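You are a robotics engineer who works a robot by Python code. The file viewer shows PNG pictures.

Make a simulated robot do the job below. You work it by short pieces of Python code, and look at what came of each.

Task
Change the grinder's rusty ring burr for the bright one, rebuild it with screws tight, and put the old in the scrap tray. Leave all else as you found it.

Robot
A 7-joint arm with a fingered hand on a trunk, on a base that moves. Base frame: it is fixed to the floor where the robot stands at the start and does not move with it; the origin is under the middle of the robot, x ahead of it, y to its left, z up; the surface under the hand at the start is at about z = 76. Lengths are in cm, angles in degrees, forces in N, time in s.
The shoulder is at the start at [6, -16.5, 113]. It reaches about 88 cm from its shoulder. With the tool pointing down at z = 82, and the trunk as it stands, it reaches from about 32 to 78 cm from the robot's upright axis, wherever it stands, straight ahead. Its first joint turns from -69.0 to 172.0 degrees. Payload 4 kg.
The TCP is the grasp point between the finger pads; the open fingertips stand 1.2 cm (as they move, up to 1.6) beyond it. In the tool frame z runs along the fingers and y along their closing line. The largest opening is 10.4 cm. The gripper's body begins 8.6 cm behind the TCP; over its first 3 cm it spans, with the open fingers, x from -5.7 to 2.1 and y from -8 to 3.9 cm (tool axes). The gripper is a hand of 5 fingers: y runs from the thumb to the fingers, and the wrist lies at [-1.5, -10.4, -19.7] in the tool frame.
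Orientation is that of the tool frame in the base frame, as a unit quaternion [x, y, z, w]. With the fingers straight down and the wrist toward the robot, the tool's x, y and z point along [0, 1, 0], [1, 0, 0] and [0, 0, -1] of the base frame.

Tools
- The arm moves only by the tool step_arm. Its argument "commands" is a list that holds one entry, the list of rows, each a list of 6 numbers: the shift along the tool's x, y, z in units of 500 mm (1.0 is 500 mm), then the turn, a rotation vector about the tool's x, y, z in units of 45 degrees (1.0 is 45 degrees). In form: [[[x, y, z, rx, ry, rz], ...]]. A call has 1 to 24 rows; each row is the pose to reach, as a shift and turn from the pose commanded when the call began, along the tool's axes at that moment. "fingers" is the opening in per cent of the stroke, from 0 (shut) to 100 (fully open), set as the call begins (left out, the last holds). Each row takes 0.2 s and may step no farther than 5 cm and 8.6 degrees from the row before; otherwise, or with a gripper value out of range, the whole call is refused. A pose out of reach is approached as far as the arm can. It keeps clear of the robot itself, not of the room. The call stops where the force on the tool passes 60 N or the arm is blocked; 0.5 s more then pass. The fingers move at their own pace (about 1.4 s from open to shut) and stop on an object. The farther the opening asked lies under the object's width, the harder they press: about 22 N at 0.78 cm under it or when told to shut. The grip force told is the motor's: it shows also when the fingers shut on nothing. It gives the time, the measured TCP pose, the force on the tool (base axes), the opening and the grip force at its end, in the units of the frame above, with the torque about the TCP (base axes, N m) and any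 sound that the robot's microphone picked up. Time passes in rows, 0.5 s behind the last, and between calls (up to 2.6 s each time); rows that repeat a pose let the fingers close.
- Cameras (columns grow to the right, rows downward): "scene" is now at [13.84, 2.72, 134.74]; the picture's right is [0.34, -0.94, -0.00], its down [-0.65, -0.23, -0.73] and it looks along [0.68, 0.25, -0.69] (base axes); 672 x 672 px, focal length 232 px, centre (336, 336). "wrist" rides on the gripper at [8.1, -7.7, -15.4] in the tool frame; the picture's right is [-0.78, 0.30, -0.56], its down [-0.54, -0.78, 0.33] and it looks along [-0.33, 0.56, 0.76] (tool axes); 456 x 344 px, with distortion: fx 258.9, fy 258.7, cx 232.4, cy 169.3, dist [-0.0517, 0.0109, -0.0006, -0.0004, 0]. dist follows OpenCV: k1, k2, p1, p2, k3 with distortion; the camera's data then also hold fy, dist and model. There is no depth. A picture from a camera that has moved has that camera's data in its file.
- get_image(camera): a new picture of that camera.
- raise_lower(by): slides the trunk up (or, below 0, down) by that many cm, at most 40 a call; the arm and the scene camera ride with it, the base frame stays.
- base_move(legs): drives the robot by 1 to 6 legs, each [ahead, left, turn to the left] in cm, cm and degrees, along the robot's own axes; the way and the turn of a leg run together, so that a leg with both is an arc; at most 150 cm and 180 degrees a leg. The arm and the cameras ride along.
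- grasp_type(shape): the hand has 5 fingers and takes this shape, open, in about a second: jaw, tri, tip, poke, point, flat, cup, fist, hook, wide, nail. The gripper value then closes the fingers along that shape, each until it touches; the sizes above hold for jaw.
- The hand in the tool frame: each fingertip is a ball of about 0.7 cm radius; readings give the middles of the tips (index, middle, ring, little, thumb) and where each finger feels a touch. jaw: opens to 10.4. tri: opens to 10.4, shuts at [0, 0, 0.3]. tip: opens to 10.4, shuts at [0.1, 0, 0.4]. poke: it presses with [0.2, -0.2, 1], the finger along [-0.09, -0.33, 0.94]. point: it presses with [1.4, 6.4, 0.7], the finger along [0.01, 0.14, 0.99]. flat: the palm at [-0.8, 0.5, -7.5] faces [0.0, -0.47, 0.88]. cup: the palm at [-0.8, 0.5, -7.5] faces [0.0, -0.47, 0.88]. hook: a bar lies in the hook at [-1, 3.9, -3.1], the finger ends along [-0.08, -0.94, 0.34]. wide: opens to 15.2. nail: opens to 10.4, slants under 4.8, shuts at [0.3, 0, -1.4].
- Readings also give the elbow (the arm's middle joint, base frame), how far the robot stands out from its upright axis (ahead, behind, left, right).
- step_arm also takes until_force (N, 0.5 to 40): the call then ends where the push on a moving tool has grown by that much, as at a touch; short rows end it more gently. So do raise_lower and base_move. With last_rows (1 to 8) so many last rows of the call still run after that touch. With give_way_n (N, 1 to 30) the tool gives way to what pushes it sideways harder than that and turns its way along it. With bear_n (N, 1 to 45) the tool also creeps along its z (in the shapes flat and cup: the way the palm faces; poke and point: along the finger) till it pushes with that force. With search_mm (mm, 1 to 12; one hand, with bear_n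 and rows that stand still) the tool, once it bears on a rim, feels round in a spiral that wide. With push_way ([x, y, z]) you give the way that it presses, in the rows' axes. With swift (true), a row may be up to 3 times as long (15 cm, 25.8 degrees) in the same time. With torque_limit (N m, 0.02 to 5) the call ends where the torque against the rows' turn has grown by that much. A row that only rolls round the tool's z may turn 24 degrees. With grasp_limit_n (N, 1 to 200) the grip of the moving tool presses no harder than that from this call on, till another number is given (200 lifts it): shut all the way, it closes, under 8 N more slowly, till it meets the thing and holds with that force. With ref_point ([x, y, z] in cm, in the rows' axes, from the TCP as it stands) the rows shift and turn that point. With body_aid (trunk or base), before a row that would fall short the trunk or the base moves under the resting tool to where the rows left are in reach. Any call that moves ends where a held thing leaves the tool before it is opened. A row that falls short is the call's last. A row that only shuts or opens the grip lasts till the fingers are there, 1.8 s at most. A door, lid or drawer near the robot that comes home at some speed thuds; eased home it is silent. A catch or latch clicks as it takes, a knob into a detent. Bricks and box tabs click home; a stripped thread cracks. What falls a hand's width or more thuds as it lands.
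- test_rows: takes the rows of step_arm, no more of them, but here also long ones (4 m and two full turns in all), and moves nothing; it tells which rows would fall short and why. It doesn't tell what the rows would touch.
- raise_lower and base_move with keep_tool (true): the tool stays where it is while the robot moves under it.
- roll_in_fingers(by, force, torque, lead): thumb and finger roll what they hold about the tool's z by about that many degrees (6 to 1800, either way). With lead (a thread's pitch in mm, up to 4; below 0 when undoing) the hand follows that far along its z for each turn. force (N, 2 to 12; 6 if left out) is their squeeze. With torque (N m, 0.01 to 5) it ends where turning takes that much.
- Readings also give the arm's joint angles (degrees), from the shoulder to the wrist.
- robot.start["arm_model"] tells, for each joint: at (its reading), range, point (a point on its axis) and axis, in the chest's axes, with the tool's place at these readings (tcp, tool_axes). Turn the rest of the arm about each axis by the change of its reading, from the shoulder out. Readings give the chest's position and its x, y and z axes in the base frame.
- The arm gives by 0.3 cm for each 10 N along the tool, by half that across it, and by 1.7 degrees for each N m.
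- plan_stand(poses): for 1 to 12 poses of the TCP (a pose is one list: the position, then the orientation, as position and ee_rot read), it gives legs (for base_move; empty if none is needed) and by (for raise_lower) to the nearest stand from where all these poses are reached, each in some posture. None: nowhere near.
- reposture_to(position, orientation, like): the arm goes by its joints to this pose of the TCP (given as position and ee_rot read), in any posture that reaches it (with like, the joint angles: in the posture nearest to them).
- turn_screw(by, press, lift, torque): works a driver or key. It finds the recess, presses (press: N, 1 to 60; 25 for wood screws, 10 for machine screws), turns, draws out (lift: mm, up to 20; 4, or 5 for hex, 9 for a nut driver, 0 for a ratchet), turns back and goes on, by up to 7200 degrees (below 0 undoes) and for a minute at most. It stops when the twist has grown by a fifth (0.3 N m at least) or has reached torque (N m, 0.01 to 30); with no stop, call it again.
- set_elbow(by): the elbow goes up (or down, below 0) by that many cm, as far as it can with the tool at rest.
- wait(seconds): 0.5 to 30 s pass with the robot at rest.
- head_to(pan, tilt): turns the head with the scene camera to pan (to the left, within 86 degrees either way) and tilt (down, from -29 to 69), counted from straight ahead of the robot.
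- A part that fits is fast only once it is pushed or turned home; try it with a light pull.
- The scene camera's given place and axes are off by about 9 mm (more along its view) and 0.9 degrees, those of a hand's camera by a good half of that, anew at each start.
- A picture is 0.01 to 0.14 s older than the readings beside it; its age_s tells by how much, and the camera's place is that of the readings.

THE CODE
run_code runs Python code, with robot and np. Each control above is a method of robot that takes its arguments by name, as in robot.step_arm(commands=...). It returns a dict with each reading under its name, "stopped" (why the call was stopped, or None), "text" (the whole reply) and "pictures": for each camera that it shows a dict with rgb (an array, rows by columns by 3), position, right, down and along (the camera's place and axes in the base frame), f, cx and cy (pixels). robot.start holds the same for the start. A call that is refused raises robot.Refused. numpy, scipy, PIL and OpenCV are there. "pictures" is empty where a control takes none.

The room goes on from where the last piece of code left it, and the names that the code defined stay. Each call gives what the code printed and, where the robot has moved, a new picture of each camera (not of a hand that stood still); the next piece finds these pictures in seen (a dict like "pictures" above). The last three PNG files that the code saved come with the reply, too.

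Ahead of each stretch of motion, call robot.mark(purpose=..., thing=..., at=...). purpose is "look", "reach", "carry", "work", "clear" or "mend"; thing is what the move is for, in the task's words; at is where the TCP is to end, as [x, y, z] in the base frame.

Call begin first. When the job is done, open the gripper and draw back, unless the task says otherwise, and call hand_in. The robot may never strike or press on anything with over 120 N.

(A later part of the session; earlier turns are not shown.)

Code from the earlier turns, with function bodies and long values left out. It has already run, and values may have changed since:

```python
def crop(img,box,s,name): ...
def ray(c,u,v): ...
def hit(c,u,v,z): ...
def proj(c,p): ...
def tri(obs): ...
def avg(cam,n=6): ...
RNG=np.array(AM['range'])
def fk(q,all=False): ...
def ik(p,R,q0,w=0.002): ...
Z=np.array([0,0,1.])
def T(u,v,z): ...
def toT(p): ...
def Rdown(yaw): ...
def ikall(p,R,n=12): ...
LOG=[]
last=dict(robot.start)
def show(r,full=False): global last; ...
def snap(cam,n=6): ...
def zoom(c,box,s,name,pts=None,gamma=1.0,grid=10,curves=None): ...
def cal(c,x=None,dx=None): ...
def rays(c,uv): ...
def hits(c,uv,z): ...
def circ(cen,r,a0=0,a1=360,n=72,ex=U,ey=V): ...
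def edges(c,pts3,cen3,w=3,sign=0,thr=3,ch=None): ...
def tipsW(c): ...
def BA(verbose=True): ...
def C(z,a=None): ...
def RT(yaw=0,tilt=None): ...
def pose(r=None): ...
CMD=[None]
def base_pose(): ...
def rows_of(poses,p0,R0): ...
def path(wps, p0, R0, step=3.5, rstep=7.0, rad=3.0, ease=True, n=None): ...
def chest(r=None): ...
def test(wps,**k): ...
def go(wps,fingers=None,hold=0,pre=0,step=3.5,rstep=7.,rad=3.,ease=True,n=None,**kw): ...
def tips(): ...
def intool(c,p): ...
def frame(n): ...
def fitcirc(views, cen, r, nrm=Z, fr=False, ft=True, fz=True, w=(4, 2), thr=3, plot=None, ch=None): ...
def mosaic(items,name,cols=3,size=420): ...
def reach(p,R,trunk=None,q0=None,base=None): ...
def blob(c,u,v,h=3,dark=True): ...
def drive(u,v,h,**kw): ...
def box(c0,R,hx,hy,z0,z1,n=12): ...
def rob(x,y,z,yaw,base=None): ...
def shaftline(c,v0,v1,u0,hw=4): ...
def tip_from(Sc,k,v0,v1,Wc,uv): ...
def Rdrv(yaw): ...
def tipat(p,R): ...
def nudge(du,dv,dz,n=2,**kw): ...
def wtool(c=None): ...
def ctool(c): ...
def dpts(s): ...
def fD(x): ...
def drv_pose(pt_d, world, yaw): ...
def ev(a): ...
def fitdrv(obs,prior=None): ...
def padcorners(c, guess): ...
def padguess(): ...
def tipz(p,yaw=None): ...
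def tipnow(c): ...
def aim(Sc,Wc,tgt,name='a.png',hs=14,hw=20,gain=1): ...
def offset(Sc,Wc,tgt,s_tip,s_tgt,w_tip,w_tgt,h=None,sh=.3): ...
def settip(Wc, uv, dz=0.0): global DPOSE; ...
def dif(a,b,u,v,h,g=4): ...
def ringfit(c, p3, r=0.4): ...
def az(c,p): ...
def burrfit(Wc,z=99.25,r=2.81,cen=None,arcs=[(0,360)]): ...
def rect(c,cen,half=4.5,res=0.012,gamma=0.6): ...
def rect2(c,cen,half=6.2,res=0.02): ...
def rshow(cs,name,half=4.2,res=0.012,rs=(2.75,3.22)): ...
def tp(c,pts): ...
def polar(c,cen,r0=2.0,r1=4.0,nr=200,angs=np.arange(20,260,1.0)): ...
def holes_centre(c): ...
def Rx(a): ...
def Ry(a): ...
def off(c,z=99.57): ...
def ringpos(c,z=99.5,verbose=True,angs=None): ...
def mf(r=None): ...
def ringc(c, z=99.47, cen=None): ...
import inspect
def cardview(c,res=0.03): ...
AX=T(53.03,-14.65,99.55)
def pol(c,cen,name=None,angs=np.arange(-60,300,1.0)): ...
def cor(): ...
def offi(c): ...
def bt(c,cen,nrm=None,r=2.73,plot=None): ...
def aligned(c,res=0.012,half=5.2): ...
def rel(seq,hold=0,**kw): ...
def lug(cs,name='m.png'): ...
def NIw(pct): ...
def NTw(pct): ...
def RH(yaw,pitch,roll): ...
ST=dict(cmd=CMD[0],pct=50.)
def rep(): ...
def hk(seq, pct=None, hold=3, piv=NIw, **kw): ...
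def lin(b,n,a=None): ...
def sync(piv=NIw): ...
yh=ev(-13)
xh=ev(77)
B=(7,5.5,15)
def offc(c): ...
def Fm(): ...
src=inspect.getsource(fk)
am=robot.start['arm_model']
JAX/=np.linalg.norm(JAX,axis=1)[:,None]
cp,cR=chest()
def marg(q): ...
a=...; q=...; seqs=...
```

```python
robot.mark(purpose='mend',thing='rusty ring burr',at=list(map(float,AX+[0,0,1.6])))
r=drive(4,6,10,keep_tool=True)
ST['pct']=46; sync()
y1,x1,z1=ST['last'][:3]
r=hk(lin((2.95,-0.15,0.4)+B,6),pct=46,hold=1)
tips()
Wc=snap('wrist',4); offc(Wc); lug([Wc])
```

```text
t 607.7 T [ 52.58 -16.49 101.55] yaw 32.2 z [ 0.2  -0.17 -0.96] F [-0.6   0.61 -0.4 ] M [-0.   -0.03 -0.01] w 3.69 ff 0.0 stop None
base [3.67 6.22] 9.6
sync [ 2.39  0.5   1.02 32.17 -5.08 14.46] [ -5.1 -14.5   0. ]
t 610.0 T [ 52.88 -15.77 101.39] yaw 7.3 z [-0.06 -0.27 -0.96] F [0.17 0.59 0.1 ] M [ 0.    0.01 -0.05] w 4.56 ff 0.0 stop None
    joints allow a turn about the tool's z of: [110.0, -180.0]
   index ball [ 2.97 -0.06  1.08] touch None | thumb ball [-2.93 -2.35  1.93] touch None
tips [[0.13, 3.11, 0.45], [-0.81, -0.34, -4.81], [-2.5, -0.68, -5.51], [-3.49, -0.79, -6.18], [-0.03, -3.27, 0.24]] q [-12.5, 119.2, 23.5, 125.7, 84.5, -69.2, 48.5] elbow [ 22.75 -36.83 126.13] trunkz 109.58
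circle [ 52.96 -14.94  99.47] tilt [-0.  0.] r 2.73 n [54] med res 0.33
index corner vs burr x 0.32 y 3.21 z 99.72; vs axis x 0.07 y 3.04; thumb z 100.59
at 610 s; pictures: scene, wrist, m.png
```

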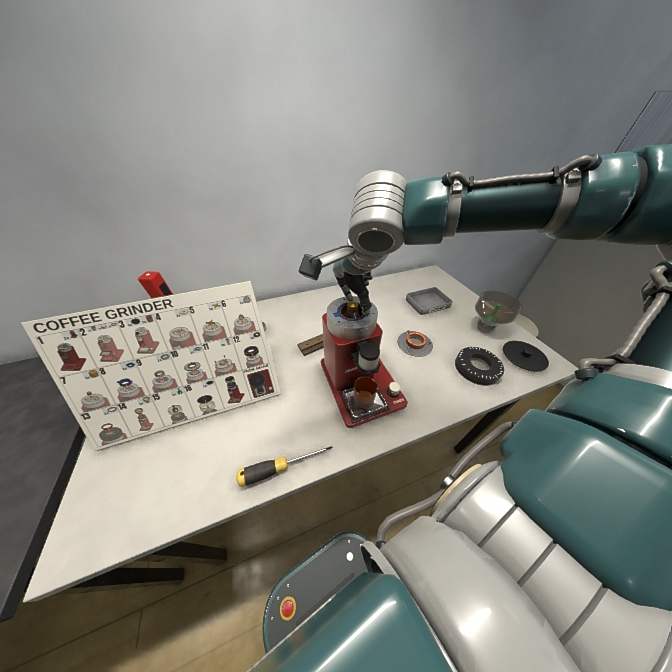

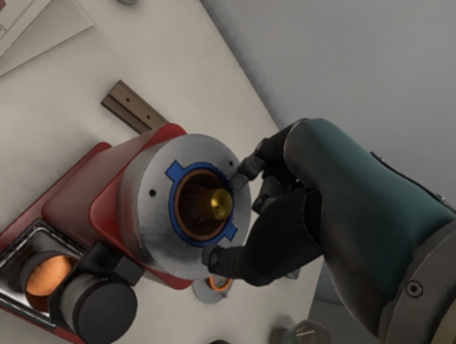

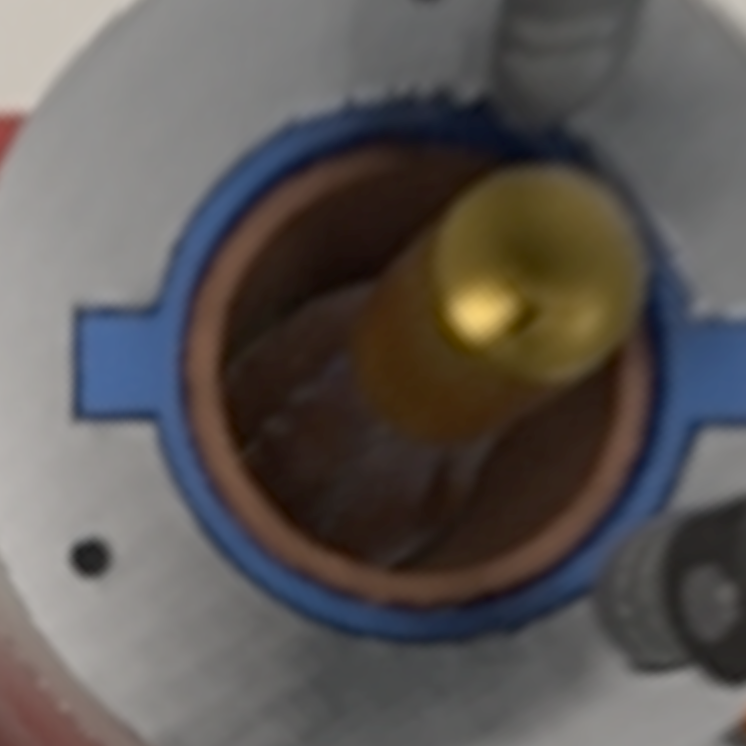

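```python
print(last['clock'],ST['last'])
pw=list(RH(*B).T@[0,0,-1])
robot.mark(purpose='work',thing='rusty ring burr',at=list(map(float,pose()[0]+[0,0,-0.8])))
r=hk([(2.78,-0.28,0.25)+B,(2.78,-0.28,-0.1)+B,(2.78,-0.28,-0.3)+B],hold=4,bear_n=7,push_way=pw)
y1,x1,z1=ST['last'][:3]
r=hk(lin((y1-0.85,x1,z1)+B,7),hold=3,bear_n=7,push_way=pw)
Wc=snap('wrist',3); offc(Wc)
```

```text
610.0 (np.float64(2.95), np.float64(-0.15000000000000002), np.float64(0.4), np.float64(7.0), np.float64(5.500000000000001), np.float64(15.0))
t 611.6 T [ 52.77 -15.9  100.88] yaw 6.8 z [-0.05 -0.27 -0.96] F [ 1.39 -0.1   7.4 ] M [ 0.04 -0.29  0.  ] w 4.74 ff 0.0 stop None
    mean force: [0.08, 0.44, 8.71]
    touch: [[0.23, 3.28, 1.13], -, -, -, -]
    joints allow a turn about the tool's z of: [120.0, -190.0]
   index ball [ 2.9  -0.23  0.59] touch [ 3.03 -0.27 -0.1 ] | thumb ball [-3.03 -2.47  1.39] touch None
   F (yh,xh,z) 0.2 0.4 8.7
t 614.1 T [ 52.01 -15.74 100.48] yaw 6.8 z [-0.06 -0.27 -0.96] F [3.11 1.19 8.3 ] M [-0.01  0.14 -0.07] w 5.06 ff 0.1 stop None
    mean force: [2.63, 1.91, 6.21]
    touch: [[0.11, 3.6, 1.06], -, -, -, [0.25, -3.61, 1.22]]
    joints allow a turn about the tool's z of: [120.0, -190.0]
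   index ball [ 2.36 -0.24  0.21] touch [ 2.59 -0.27 -0.46] | thumb ball [-3.8  -2.48  1.02] touch [-4.22 -2.61  0.04]
   F (yh,xh,z) 3.0 1.3 6.2
circle [ 53.06 -14.93  99.47] tilt [0. 0.] r 2.73 n [51] med res 0.44
index corner vs burr x 0.10 y 2.51 z 98.86; vs axis x -0.12 y 2.44; thumb z 99.68
at 614 s; pictures: scene, wrist
```

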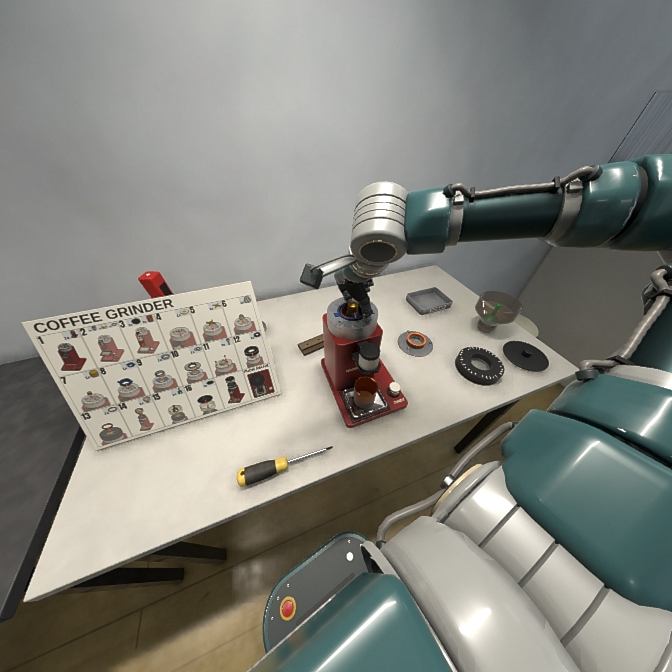

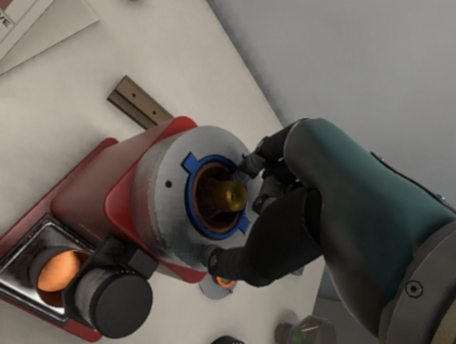

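```python
y1,x1,z1=ST['last'][:3]
r=hk([(y1,x1,z1,7,6.5,15),(y1,x1,z1,7,7.5,15),(y1-0.08,x1,z1,7,7.5,15),(y1-0.18,x1,z1,7,7.5,15)],hold=3,bear_n=7,push_way=pw)
Wc=snap('wrist',3)
zoom(Wc,(155,145,275,265),7.5,'z1.png',gamma=0.7,grid=20)
```

```text
t 616.0 T [ 52.05 -15.7  100.48] yaw 6.6 z [-0.08 -0.27 -0.96] F [7.29 0.21 7.9 ] M [ 0.01 -0.34 -0.02] w 4.92 ff 0.0 stop None
    mean force: [5.89, 2.88, 6.97]
    touch: [[0.13, 3.44, 0.95], -, -, -, -]
    joints allow a turn about the tool's z of: [110.0, -180.0]
   index ball [ 2.33 -0.32  0.18] touch [ 2.45 -0.25 -0.4 ] | thumb ball [-3.77 -2.43  1.07] touch None
   F (yh,xh,z) 6.4 1.6 7.0
at 616 s; pictures: scene, wrist, z1.png
```

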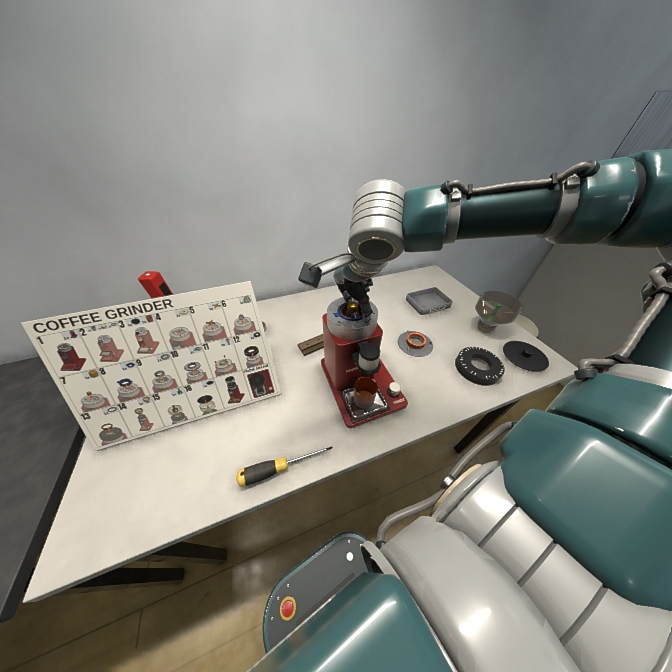

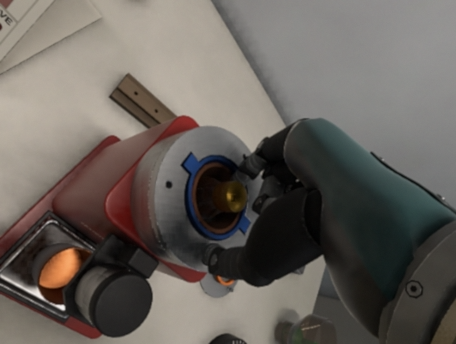

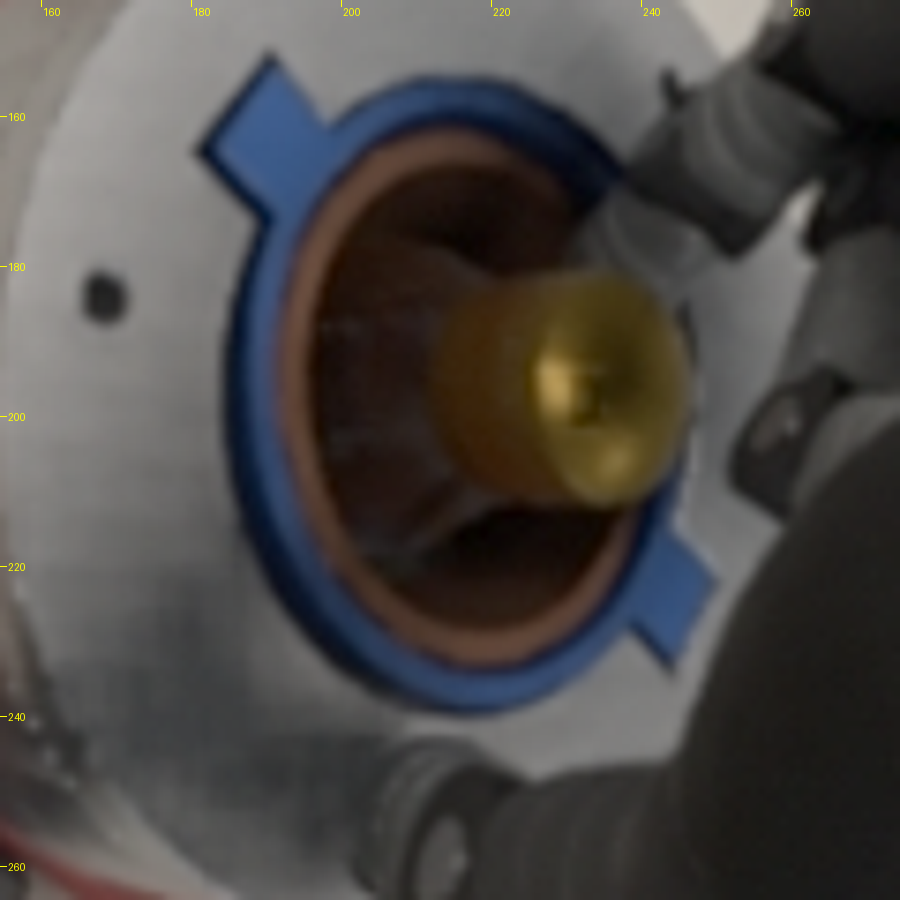

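```python
y1,x1,z1=ST['last'][:3]
r=hk(lin((y1,x1+0.08,z1+1.55,7,6,15),7),hold=2)
def hb(seq,N=8,d=None,**kw):
    d=-yh if d is None else d
    return hk(seq,bear_n=N,push_way=list(map(float,ST['cmd'][1].T@d)),**kw)
if Fm()[0]>3.5:
    y1,x1,z1=ST['last'][:3]; F=Fm(); dx=np.clip(F[1]/20,-0.1,0.1)
    r=hb(lin((y1,x1+dx,z1+0.2,22,-2,15),6),hold=2)
Wc=snap('wrist',3)
zoom(Wc,(155,135,275,255),7.5,'z1.png',gamma=0.7,grid=20)
```

```text
t 617.9 T [ 51.92 -15.78 101.71] yaw 6.7 z [-0.06 -0.27 -0.96] F [ 8.25 -0.8   0.  ] M [ 0.03 -0.17 -0.08] w 4.87 ff 0.1 stop None
    mean force: [7.16, 3.16, -0.22]
    touch: [[0.24, 3.62, 1.24], -, -, -, -]
    joints allow a turn about the tool's z of: [110.0, -180.0]
   index ball [ 2.12 -0.38  1.45] touch [ 2.48 -0.27  0.56] | thumb ball [-3.88 -2.55  2.25] touch None
   F (yh,xh,z) 7.7 1.6 -0.2
t 619.7 T [ 52.09 -16.55 101.45] yaw 21.6 z [ 0.13 -0.23 -0.96] F [ 7.85 -1.17  1.5 ] M [ 0.   -0.11 -0.12] w 4.51 ff 0.0 stop None
    mean force: [7.07, 2.65, 0.84]
    touch: [[0.08, 3.42, 1.18], -, -, -, -]
    joints allow a turn about the tool's z of: [130.0, -200.0]
   index ball [ 2.09 -0.43  1.68] touch [ 2.49 -0.28  0.87] | thumb ball [-3.11 -3.99  1.55] touch None
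   F (yh,xh,z) 7.5 1.1 0.8
at 620 s; pictures: scene, wrist, z1.png
```

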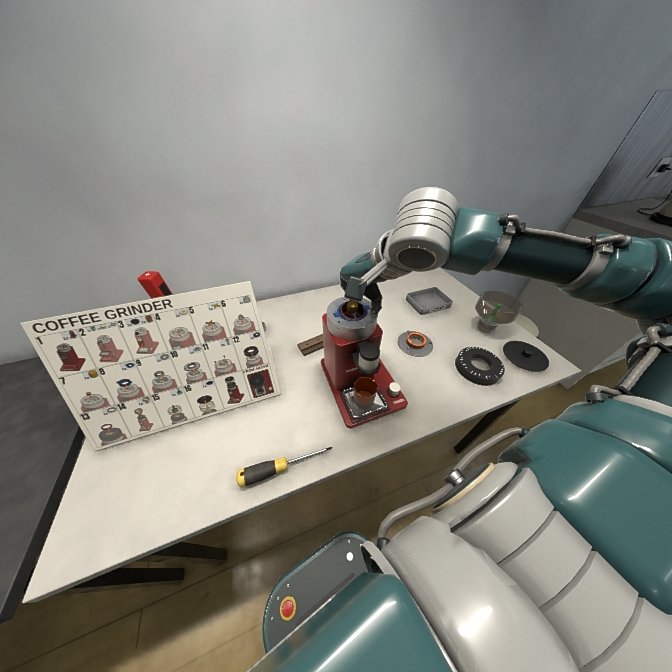

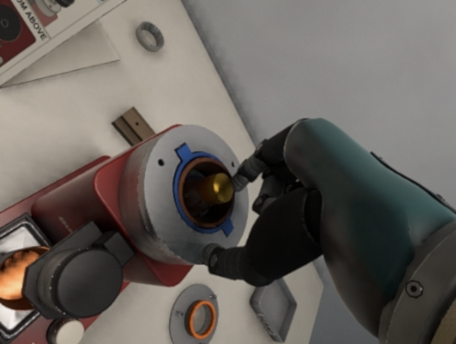

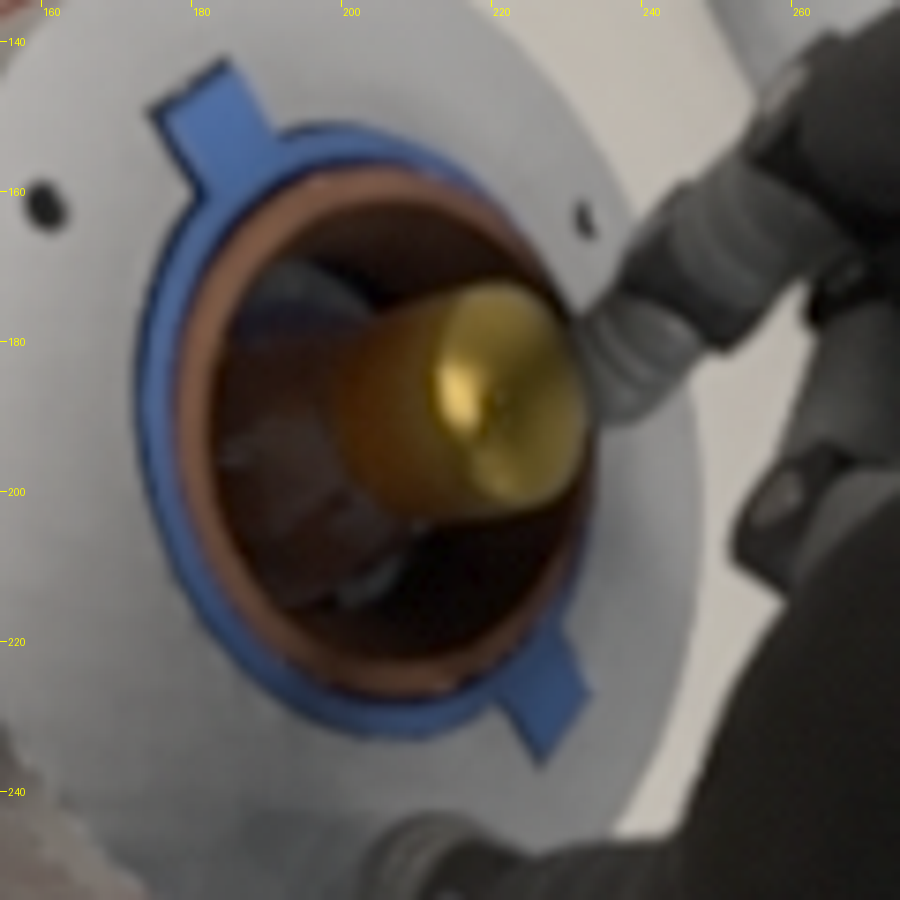

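```python
Wc=snap('wrist',6)
n0=np.array(Z)*np.cos(0.17)-yh*np.sin(0.17)
ce,nb,_=bt(Wc,T(52.8,-14.7,100.1),n0,r=2.79,plot='m.png')
ce,nb,_=fitcirc([(Wc,[(0,360)],-1)],ce,2.79,nrm=nb,ft=True,fz=True,ch=[1,0,-1],w=(1.5,))
c0=[c for c in LOG if c['cam']=='wrist' and c['rd']['clock']==606.1][0]
bt(c0,T(52.9,-14.7,99.6),r=2.79)
c1=[c for c in LOG if c['cam']=='wrist' and c['rd']['clock']==610.0][0]
bt(c1,T(52.9,-14.7,99.6),r=2.79)
lug([c0,Wc],'p.png')
```

```text
circle [ 52.63 -14.69 100.12] tilt [-4.9 -0.4] r 2.79 n [81] med res 0.10
circle [ 52.62 -14.69 100.12] tilt [-4.9 -0.5] r 2.79 n [81] med res 0.10
circle [ 52.91 -14.72  99.68] tilt [0.7 0.3] r 2.79 n [78] med res 0.10
circle [ 52.93 -14.75  99.72] tilt [ 1.3 -0.2] r 2.79 n [80] med res 0.16
at 620 s; pictures: m.png, p.png
```

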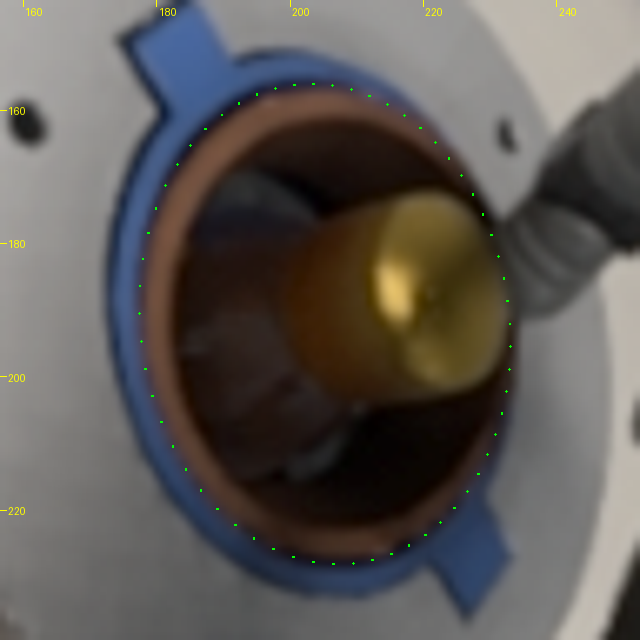

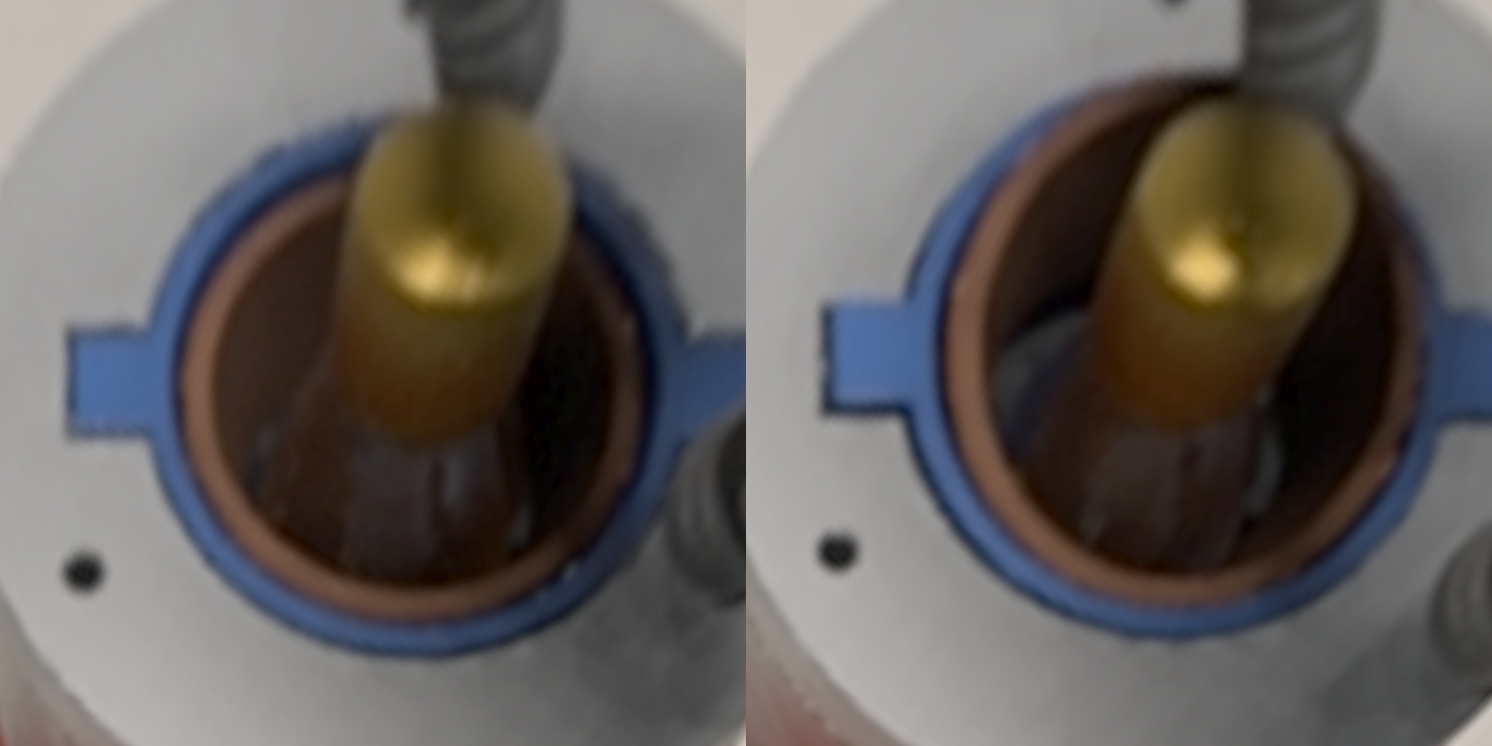

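```python
def hr(tgt,pct,n=4,ramp=3,N=7,d=None,piv=NIw,hold=2,**kw):
    d=-yh if d is None else d; seq=lin(tgt,n); p0=ST['pct']; ps=[]
    for k,(y,x,z,a,b,c) in enumerate(seq):
        R=RH(a,b,c); pk=p0+(pct-p0)*min(1,(k+1)/ramp); ps.append((AX+y*yh+x*xh+[0,0,z]-R@piv(pk),R))
    ps+=[ps[-1]]*hold
    if pct!=p0: kw.setdefault('fingers',float(pct))
    if N: kw.update(bear_n=N,push_way=list(map(float,ST['cmd'][1].T@d)))
    r=show(robot.step_arm(commands=[rows_of(ps,*ST['cmd'])],**kw)); ST['pct']=pct
    ST['cmd']=ps[-1]; ST['last']=seq[-1]; CMD[0]=None; rep(); return r
y1,x1,z1=ST['last'][:3]
r=hr((y1,x1+0.05,z1+0.1,27,-4,15),40,grasp_limit_n=7)
```

```text
t 621.3 T [ 51.88 -16.54 101.34] yaw 26.7 z [ 0.18 -0.2  -0.96] F [ 2.25 -0.4  -0.7 ] M [ 0.   -0.01 -0.01] w 4.3 ff 0.0 stop None
    mean force: [1.08, 0.22, -0.31]
    touch: [[0.28, 2.53, 0.17], -, -, -, -]
    joints allow a turn about the tool's z of: [130.0, -200.0]
   index ball [ 1.55 -0.41  1.66] touch [ 1.11 -0.3   1.73] | thumb ball [-2.89 -3.93  1.26] touch None
   F (yh,xh,z) 1.1 -0.0 -0.3
at 621 s; pictures: scene, wrist
```

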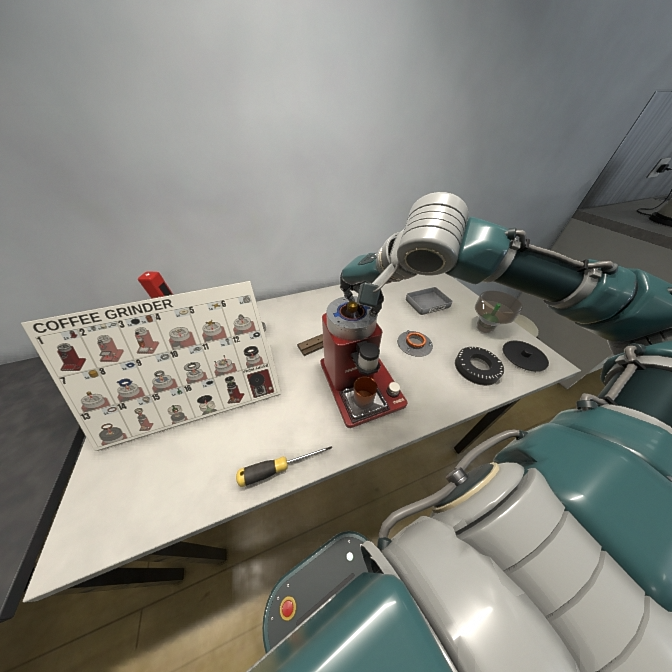

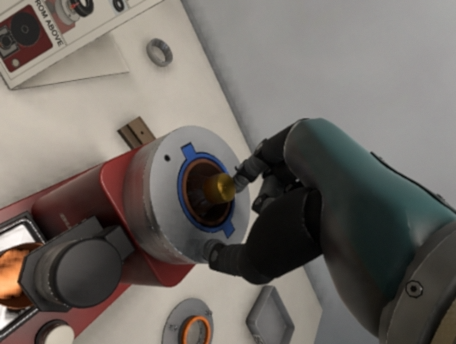

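```python
tips(); print(last['gripper_width'])
g=robot.get_image(camera='wrist'); print({k:v for k,v in g.items() if k not in('pictures',)})
for c in LOG:
    if c['cam']=='wrist' and c['rd']['shape']=='tip' and (c['rd']['finger_force']>0.5):
        print(c['rd']['clock'],'w',c['rd']['gripper_width'],'ff',c['rd']['finger_force'],'index y',c['tips'][0][1],'thumb y',c['tips'][4][1],'Fy_tool %.1f'%(np.array(c['rd']['contact_force'])@c['R'][:,1]))
```

```text
tips [[-0.04, 2.79, 0.35], [-0.85, -0.44, -4.72], [-2.5, -0.68, -5.51], [-3.49, -0.79, -6.18], [0.08, -2.89, 0.32]] q [6.8, 93.0, 14.6, 132.5, 76.0, -72.7, 24.2] elbow [ 19.73 -42.3  111.99] trunkz 109.62
4.3
{'stopped': None, 'text': 'taken', 'taken': ''}
382.9 w 3.64 ff 6.0 index y 2.8 thumb y -1.92 Fy_tool 5.4
392.9 w 3.5 ff 5.8 index y 2.8 thumb y -1.92 Fy_tool 5.0
410.5 w 3.21 ff 4.2 index y 2.41 thumb y -2.5 Fy_tool 1.6
411.7 w 2.82 ff 4.0 index y 1.75 thumb y -1.78 Fy_tool 0.8
438.9 w 2.75 ff 4.0 index y 2.1 thumb y -2.14 Fy_tool -2.6
441.2 w 2.44 ff 3.6 index y 2.27 thumb y -2.2 Fy_tool 0.0
442.7 w 2.66 ff 8.0 index y 2.15 thumb y -2.58 Fy_tool -0.8
444.4 w 2.7 ff 9.8 index y 2.2 thumb y -2.52 Fy_tool -0.7
453.6 w 2.61 ff 12.4 index y 2.24 thumb y -2.27 Fy_tool 0.8
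454.7 w 2.72 ff 7.6 index y 2.44 thumb y -2.27 Fy_tool 1.6
456.1 w 2.75 ff 8.3 index y 2.32 thumb y -2.31 Fy_tool 0.5
457.4 w 2.73 ff 8.5 index y 2.35 thumb y -2.31 Fy_tool 0.7
460.1 w 2.32 ff 5.0 index y 1.66 thumb y -1.66 Fy_tool -0.4
466.4 w 2.69 ff 5.7 index y 2.25 thumb y -2.1 Fy_tool -0.4
467.6 w 2.67 ff 6.1 index y 2.25 thumb y -2.1 Fy_tool 0.7
469.8 w 2.72 ff 6.2 index y 2.38 thumb y -2.13 Fy_tool 1.4
472.4 w 2.78 ff 5.6 index y 2.51 thumb y -2.13 Fy_tool -1.0
473.9 w 2.88 ff 5.6 index y 2.49 thumb y -2.3 Fy_tool -0.9
476.4 w 2.78 ff 6.3 index y 2.42 thumb y -2.33 Fy_tool -0.2
477.7 w 2.83 ff 5.6 index y 2.37 thumb y -2.31 Fy_tool 0.0
492.9 w 2.79 ff 6.9 index y 2.31 thumb y -2.05 Fy_tool 0.6
494.2 w 2.81 ff 2.7 index y 2.31 thumb y -2.34 Fy_tool -1.3
495.8 w 2.78 ff 3.1 index y 2.22 thumb y -2.39 Fy_tool -0.3
497.2 w 2.77 ff 2.8 index y 2.22 thumb y -2.38 Fy_tool -0.8
498.6 w 2.77 ff 2.5 index y 2.22 thumb y -2.39 Fy_tool -0.1
502.0 w 2.92 ff 5.1 index y 2.31 thumb y -2.46 Fy_tool -0.5
504.4 w 2.85 ff 4.7 index y 2.35 thumb y -2.4 Fy_tool -0.1
506.3 w 2.22 ff 0.8 index y 1.73 thumb y -1.89 Fy_tool -1.0
514.2 w 2.54 ff 2.5 index y 2.39 thumb y -2.29 Fy_tool 0.9
516.9 w 2.75 ff 2.8 index y 2.52 thumb y -2.33 Fy_tool 1.9
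518.3 w 2.76 ff 3.5 index y 2.52 thumb y -2.41 Fy_tool -0.3
519.4 w 2.81 ff 2.8 index y 2.52 thumb y -2.44 Fy_tool -1.0
521.6 w 2.84 ff 3.1 index y 2.38 thumb y -2.44 Fy_tool 1.3
535.4 w 3.59 ff 6.8 index y 2.57 thumb y -2.71 Fy_tool 0.2
536.5 w 3.57 ff 7.1 index y 2.38 thumb y -2.81 Fy_tool -0.2
578.8 w 3.96 ff 6.5 index y 2.81 thumb y -2.62 Fy_tool 1.9
580.3 w 3.92 ff 6.9 index y 2.78 thumb y -2.65 Fy_tool 1.1
586.3 w 2.24 ff 5.1 index y 1.8 thumb y -1.22 Fy_tool 3.1
at 621 s; pictures: none, as the robot has not moved
```

```python
robot.mark(purpose='mend',thing='rusty ring burr',at=list(map(float,AX+[0,0,1.6])))
ST['pct']=46; sync()
B=(7,7.5,15)
r=hk(lin((2.8,-0.15,0.4)+B,5),pct=46,hold=1)
Wc=snap('wrist',4); offc(Wc); lug([Wc])
```

```text
sync [ 1.92  0.03  0.75 26.68 -4.03 15.16] [ -4.  -15.2   0. ]
t 622.8 T [ 52.55 -15.8  101.7 ] yaw 7.4 z [-0.09 -0.27 -0.96] F [0.62 0.15 0.5 ] M [-0.    0.02  0.  ] w 4.86 ff 0.0 stop None
    joints allow a turn about the tool's z of: [110.0, -170.0]
   index ball [ 2.63 -0.21  1.3 ] touch None | thumb ball [-3.04 -2.37  2.21] touch None
circle [ 53.02 -14.79  99.47] tilt [-0.  0.] r 2.73 n [62] med res 0.28
index corner vs burr x 0.00 y 2.81 z 99.94; vs axis x -0.10 y 2.67; thumb z 100.89
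at 623 s; pictures: scene, wrist, m.png
```

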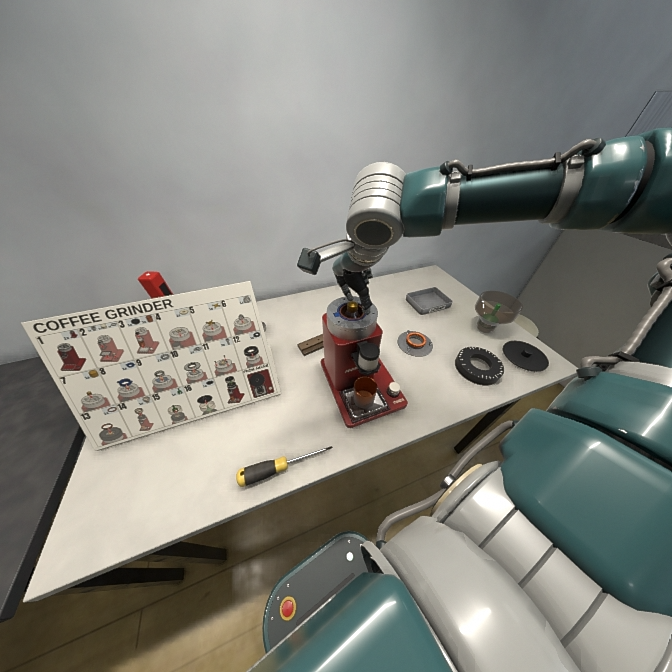

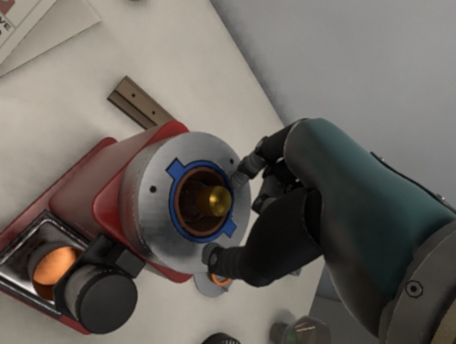

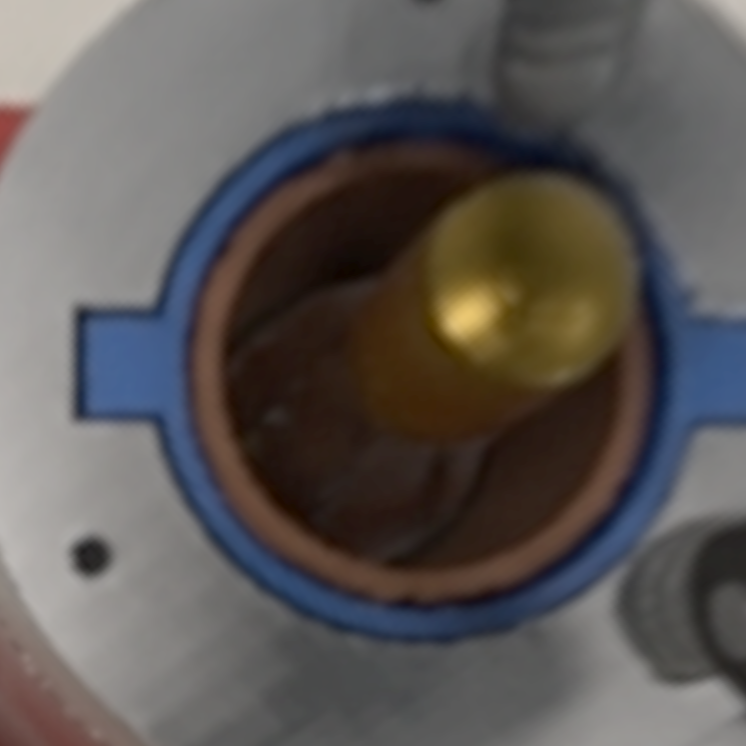

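```python
pw=list(map(float,RH(*B).T@[0,0,-1]))
robot.mark(purpose='work',thing='rusty ring burr',at=list(map(float,pose()[0]+[0,0,-1.1])))
r=hk([(3.03,-0.15,0.2)+B,(3.03,-0.15,-0.2)+B,(3.03,-0.15,-0.45)+B],hold=3,bear_n=7,push_way=pw)
y1,x1,z1=ST['last'][:3]
r=hk(lin((y1-0.95,x1,z1)+B,8),hold=3,bear_n=7,push_way=pw)
```

```text
t 624.2 T [ 52.87 -15.73 101.02] yaw 7.5 z [-0.08 -0.27 -0.96] F [-0.01  0.45  9.6 ] M [ 0.05 -0.25  0.05] w 4.61 ff 0.2 stop None
    mean force: [-0.2, 1.45, 9.75]
    touch: [[0.18, 3.36, 1.14], -, -, -, -]
    joints allow a turn about the tool's z of: [110.0, -170.0]
   index ball [ 2.94 -0.12  0.72] touch [ 3.12 -0.08 -0.07] | thumb ball [-2.74 -2.24  1.49] touch None
   F (yh,xh,z) 0.1 1.5 9.8
t 626.9 T [ 52.15 -15.52 100.63] yaw 7.5 z [-0.09 -0.27 -0.96] F [3.94 1.79 5.4 ] M [-0.   -0.26  0.02] w 4.99 ff 0.3 stop None
    mean force: [3.12, 1.57, 4.07]
    touch: [[0.04, 3.41, 0.97], -, -, -, -]
    joints allow a turn about the tool's z of: [110.0, -180.0]
   index ball [ 2.4  -0.02  0.34] touch [ 2.47 -0.1  -0.28] | thumb ball [-3.71 -2.28  1.27] touch None
   F (yh,xh,z) 3.4 0.9 4.1
at 627 s; pictures: scene, wrist
```

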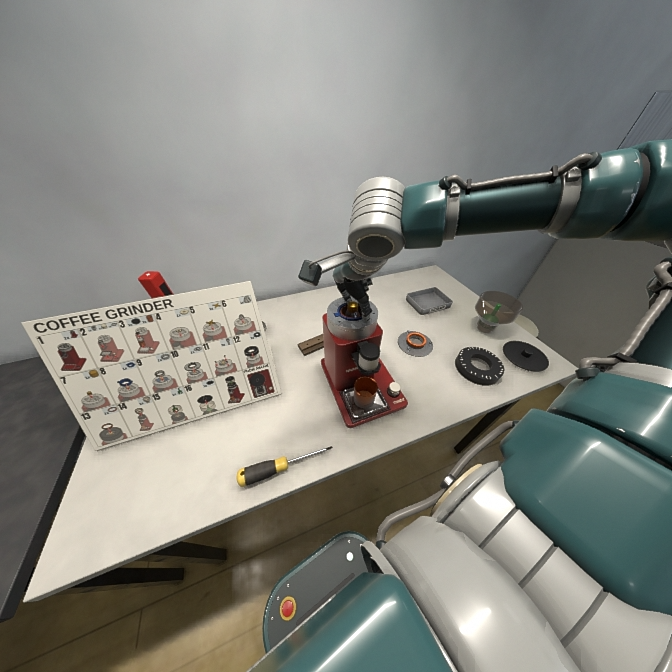

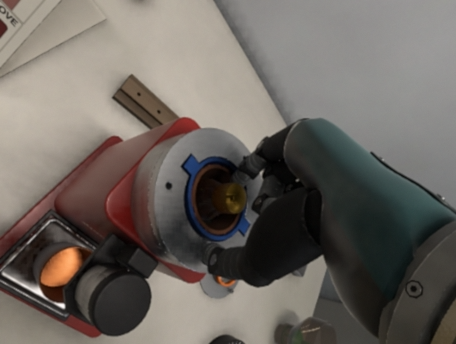

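```python
y1,x1,z1=ST['last'][:3]
r=hk([(y1-0.08,x1,z1-0.05)+B,(y1-0.17,x1,z1-0.05)+B],hold=2,bear_n=7,push_way=pw)
if Fm()[0]>4.5:
    y1,x1,z1=ST['last'][:3]
    r=hk(lin((y1,x1+0.05,z1+1.55,7,6,15),7),hold=2)
    if Fm()[0]>3.5:
        y1,x1,z1=ST['last'][:3]
        r=hb(lin((y1,x1,z1+0.25,16,-4,15),6),N=6.5,hold=2)
        Wc=snap('wrist',4); tips()
        ce,nb,_=bt(Wc,T(52.7,-14.7,100.2),n0,r=2.79,plot='m.png')
```

```text
t 628.2 T [ 52.12 -15.53 100.61] yaw 7.3 z [-0.08 -0.27 -0.96] F [ 8.11 -0.4   7.  ] M [-0.01 -0.3  -0.03] w 5.0 ff 0.3 stop None
    mean force: [6.15, 2.92, 6.43]
    touch: [[0.23, 3.48, 0.94], -, -, -, -]
    joints allow a turn about the tool's z of: [110.0, -180.0]
   index ball [ 2.38 -0.04  0.35] touch [ 2.46  0.08 -0.31] | thumb ball [-3.74 -2.28  1.23] touch None
   F (yh,xh,z) 6.6 1.5 6.4
t 630.2 T [ 52.06 -15.48 101.62] yaw 7.1 z [-0.07 -0.27 -0.96] F [8.19 0.   0.2 ] M [ 0.   -0.13 -0.01] w 4.84 ff 0.1 stop None
    mean force: [8.08, 3.85, -0.21]
    touch: [[0.19, 3.54, 1.08], -, -, -, -]
    joints allow a turn about the tool's z of: [110.0, -180.0]
   index ball [ 2.17 -0.05  1.29] touch [2.47 0.06 0.62] | thumb ball [-3.82 -2.25  2.2 ] touch None
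   F (yh,xh,z) 8.7 2.0 -0.2
t 632.3 T [ 52.15 -16.21 101.42] yaw 15.9 z [ 0.14 -0.23 -0.96] F [ 6.53 -2.09  0.3 ] M [-0.03 -0.09 -0.12] w 4.56 ff 0.1 stop None
    mean force: [5.77, 2.18, 0.23]
    touch: [[0.25, 3.14, 1.22], -, -, -, -]
    joints allow a turn about the tool's z of: [120.0, -210.0]
   index ball [ 2.18 -0.43  1.67] touch [ 2.35 -0.22  0.86] | thumb ball [-3.16 -3.27  1.39] touch None
   F (yh,xh,z) 6.1 0.9 0.2
tips [[-0.05, 2.95, 0.44], [-0.85, -0.44, -4.72], [-2.5, -0.68, -5.51], [-3.49, -0.79, -6.18], [-0.01, -3.1, 0.26]] q [1.5, 106.4, 14.0, 133.7, 73.8, -67.4, 42.8] elbow [ 19.64 -40.82 119.55] trunkz 109.57
circle [ 52.66 -14.63 100.25] tilt [-4.9  0.3] r 2.79 n [86] med res 0.11
at 632 s; pictures: scene, wrist, m.png
```

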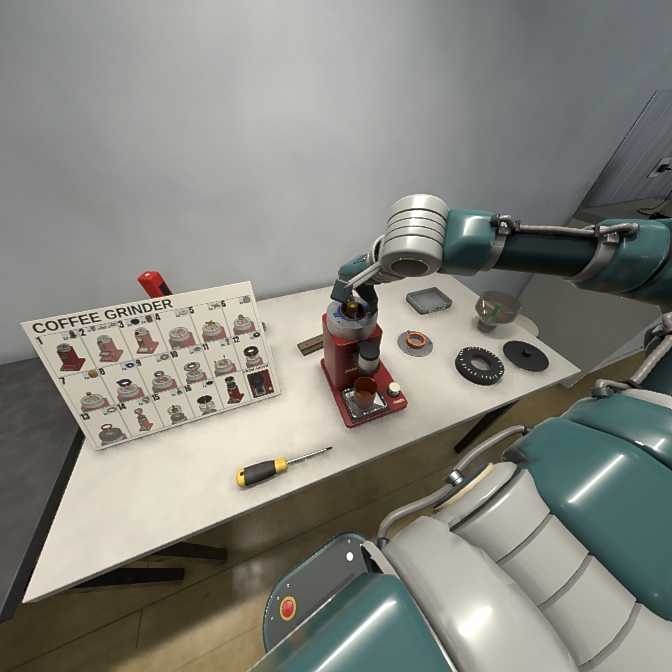

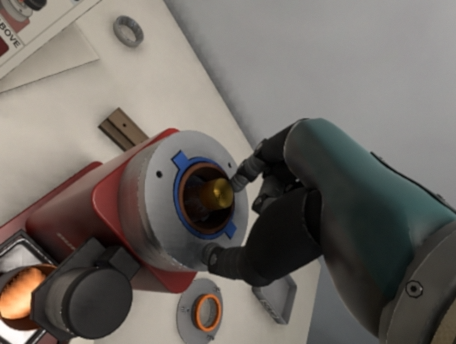

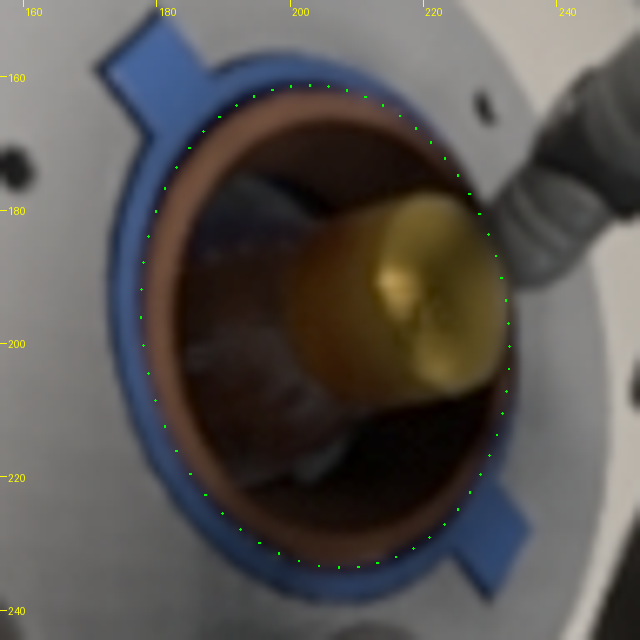

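```python
y1,x1,z1=ST['last'][:3]
r=hk(lin((y1-0.03,x1,z1,16,-7,15),3),hold=2,fingers=33.,grasp_limit_n=5); tips()
```

```text
t 633.8 T [ 51.8  -16.1  101.25] yaw 16.3 z [ 0.18 -0.21 -0.96] F [ 2.21 -0.71  0.2 ] M [ 0.01  0.02 -0.03] w 3.56 ff 0.0 stop None
    mean force: [2.64, 0.43, 0.58]
    touch: [[0.29, 2.3, 0.07], -, -, -, -]
    joints allow a turn about the tool's z of: [120.0, -210.0]
   index ball [ 1.48 -0.5   1.63] touch [ 1.   -0.34  1.83] | thumb ball [-2.82 -2.87  1.14] touch None
   F (yh,xh,z) 2.7 -0.1 0.6
tips [[-0.01, 2.61, 0.4], [-0.9, -0.55, -4.79], [-2.45, -0.82, -5.57], [-3.51, -0.79, -6.31], [0.0, -2.32, 0.3]] q [5.3, 101.8, 11.3, 135.9, 69.8, -69.1, 43.2] elbow [ 19.13 -41.38 117.01] trunkz 109.65
at 634 s; pictures: scene, wrist
```

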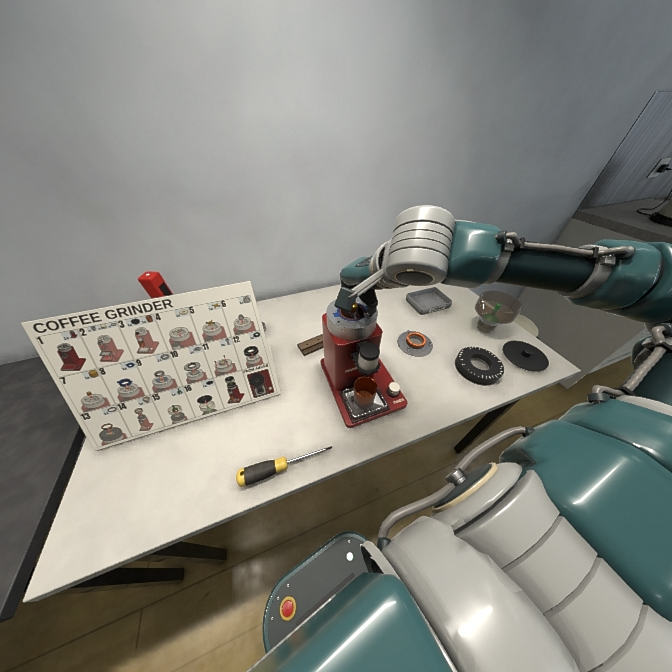

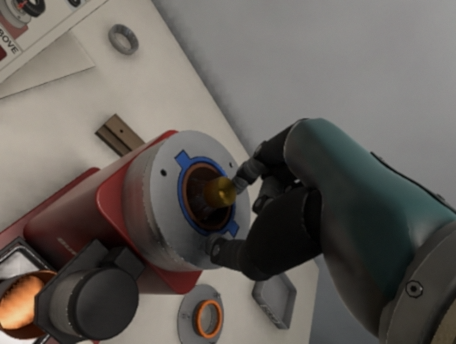

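```python
robot.mark(purpose='mend',thing='rusty ring burr',at=list(map(float,AX+[0,0,1.7])))
p,R=pose()
wps=[]
for f,phi,r_,z in [(0.12,-22,2.6,0.9),(0.55,-52,2.9,0.8),(1,-82,2.95,0.45)]:
    Rk=RH(16+(-57-16)*f,-7+10.5*f,15+5*f); pct=24
    wps.append((AX+r_*ev(phi)+[0,0,z]-Rk@NIw(pct),Rk))
CMD[0]=None
test(wps)
r=go(wps,fingers=24,grasp_limit_n=200,rstep=7,rad=0.6,hold=1)
yh=ev(-82); xh=ev(8); B=(-57,3.5,20)
ST['pct']=24; ST['cmd']=CMD[0]; ST['last']=(2.95,0,0.45)+B
Wc=snap('wrist',4); offc(Wc); rep(); tips(); lug([Wc])
```

```text
13 every row is in reach
fingertips at the last pose, as now bent (base frame): [[56.4, 6.7, 100.8], [54.5, 8.9, 106.2], [53.7, 8.0, 107.5], [53.3, 7.3, 108.5], [52.2, 9.3, 101.2]]
t 636.8 T [ 52.5  -15.83 101.46] yaw -57.3 z [-0.32 -0.14 -0.94] F [-0.93 -0.33  0.  ] M [-0.04 -0.01  0.01] w 2.32 ff 0.1 stop None
    touch: [-, -, -, -, [0.32, -1.5, 0.25]]
    joints allow a turn about the tool's z of: [40.0, -200.0]
circle [ 53.07 -14.76  99.47] tilt [-0.  0.] r 2.73 n [47] med res 0.16
index corner vs burr x 0.06 y 3.17 z 100.12; vs axis x 0.11 y 3.12; thumb z 100.43
   index ball [2.99 0.04 1.48] touch None | thumb ball [-0.85 -1.62  1.8 ] touch [-0.38 -1.13  1.66]
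tips [[-0.02, 2.05, 0.34], [-0.85, -0.44, -4.67], [-2.52, -0.7, -5.52], [-3.52, -0.83, -6.17], [0.05, -2.14, 0.24]] q [-32.3, 139.3, 33.8, 110.1, 99.7, -97.9, 104.3] elbow [ 31.44 -27.38 131.03] trunkz 109.74
at 637 s; pictures: scene, wrist, m.png
```

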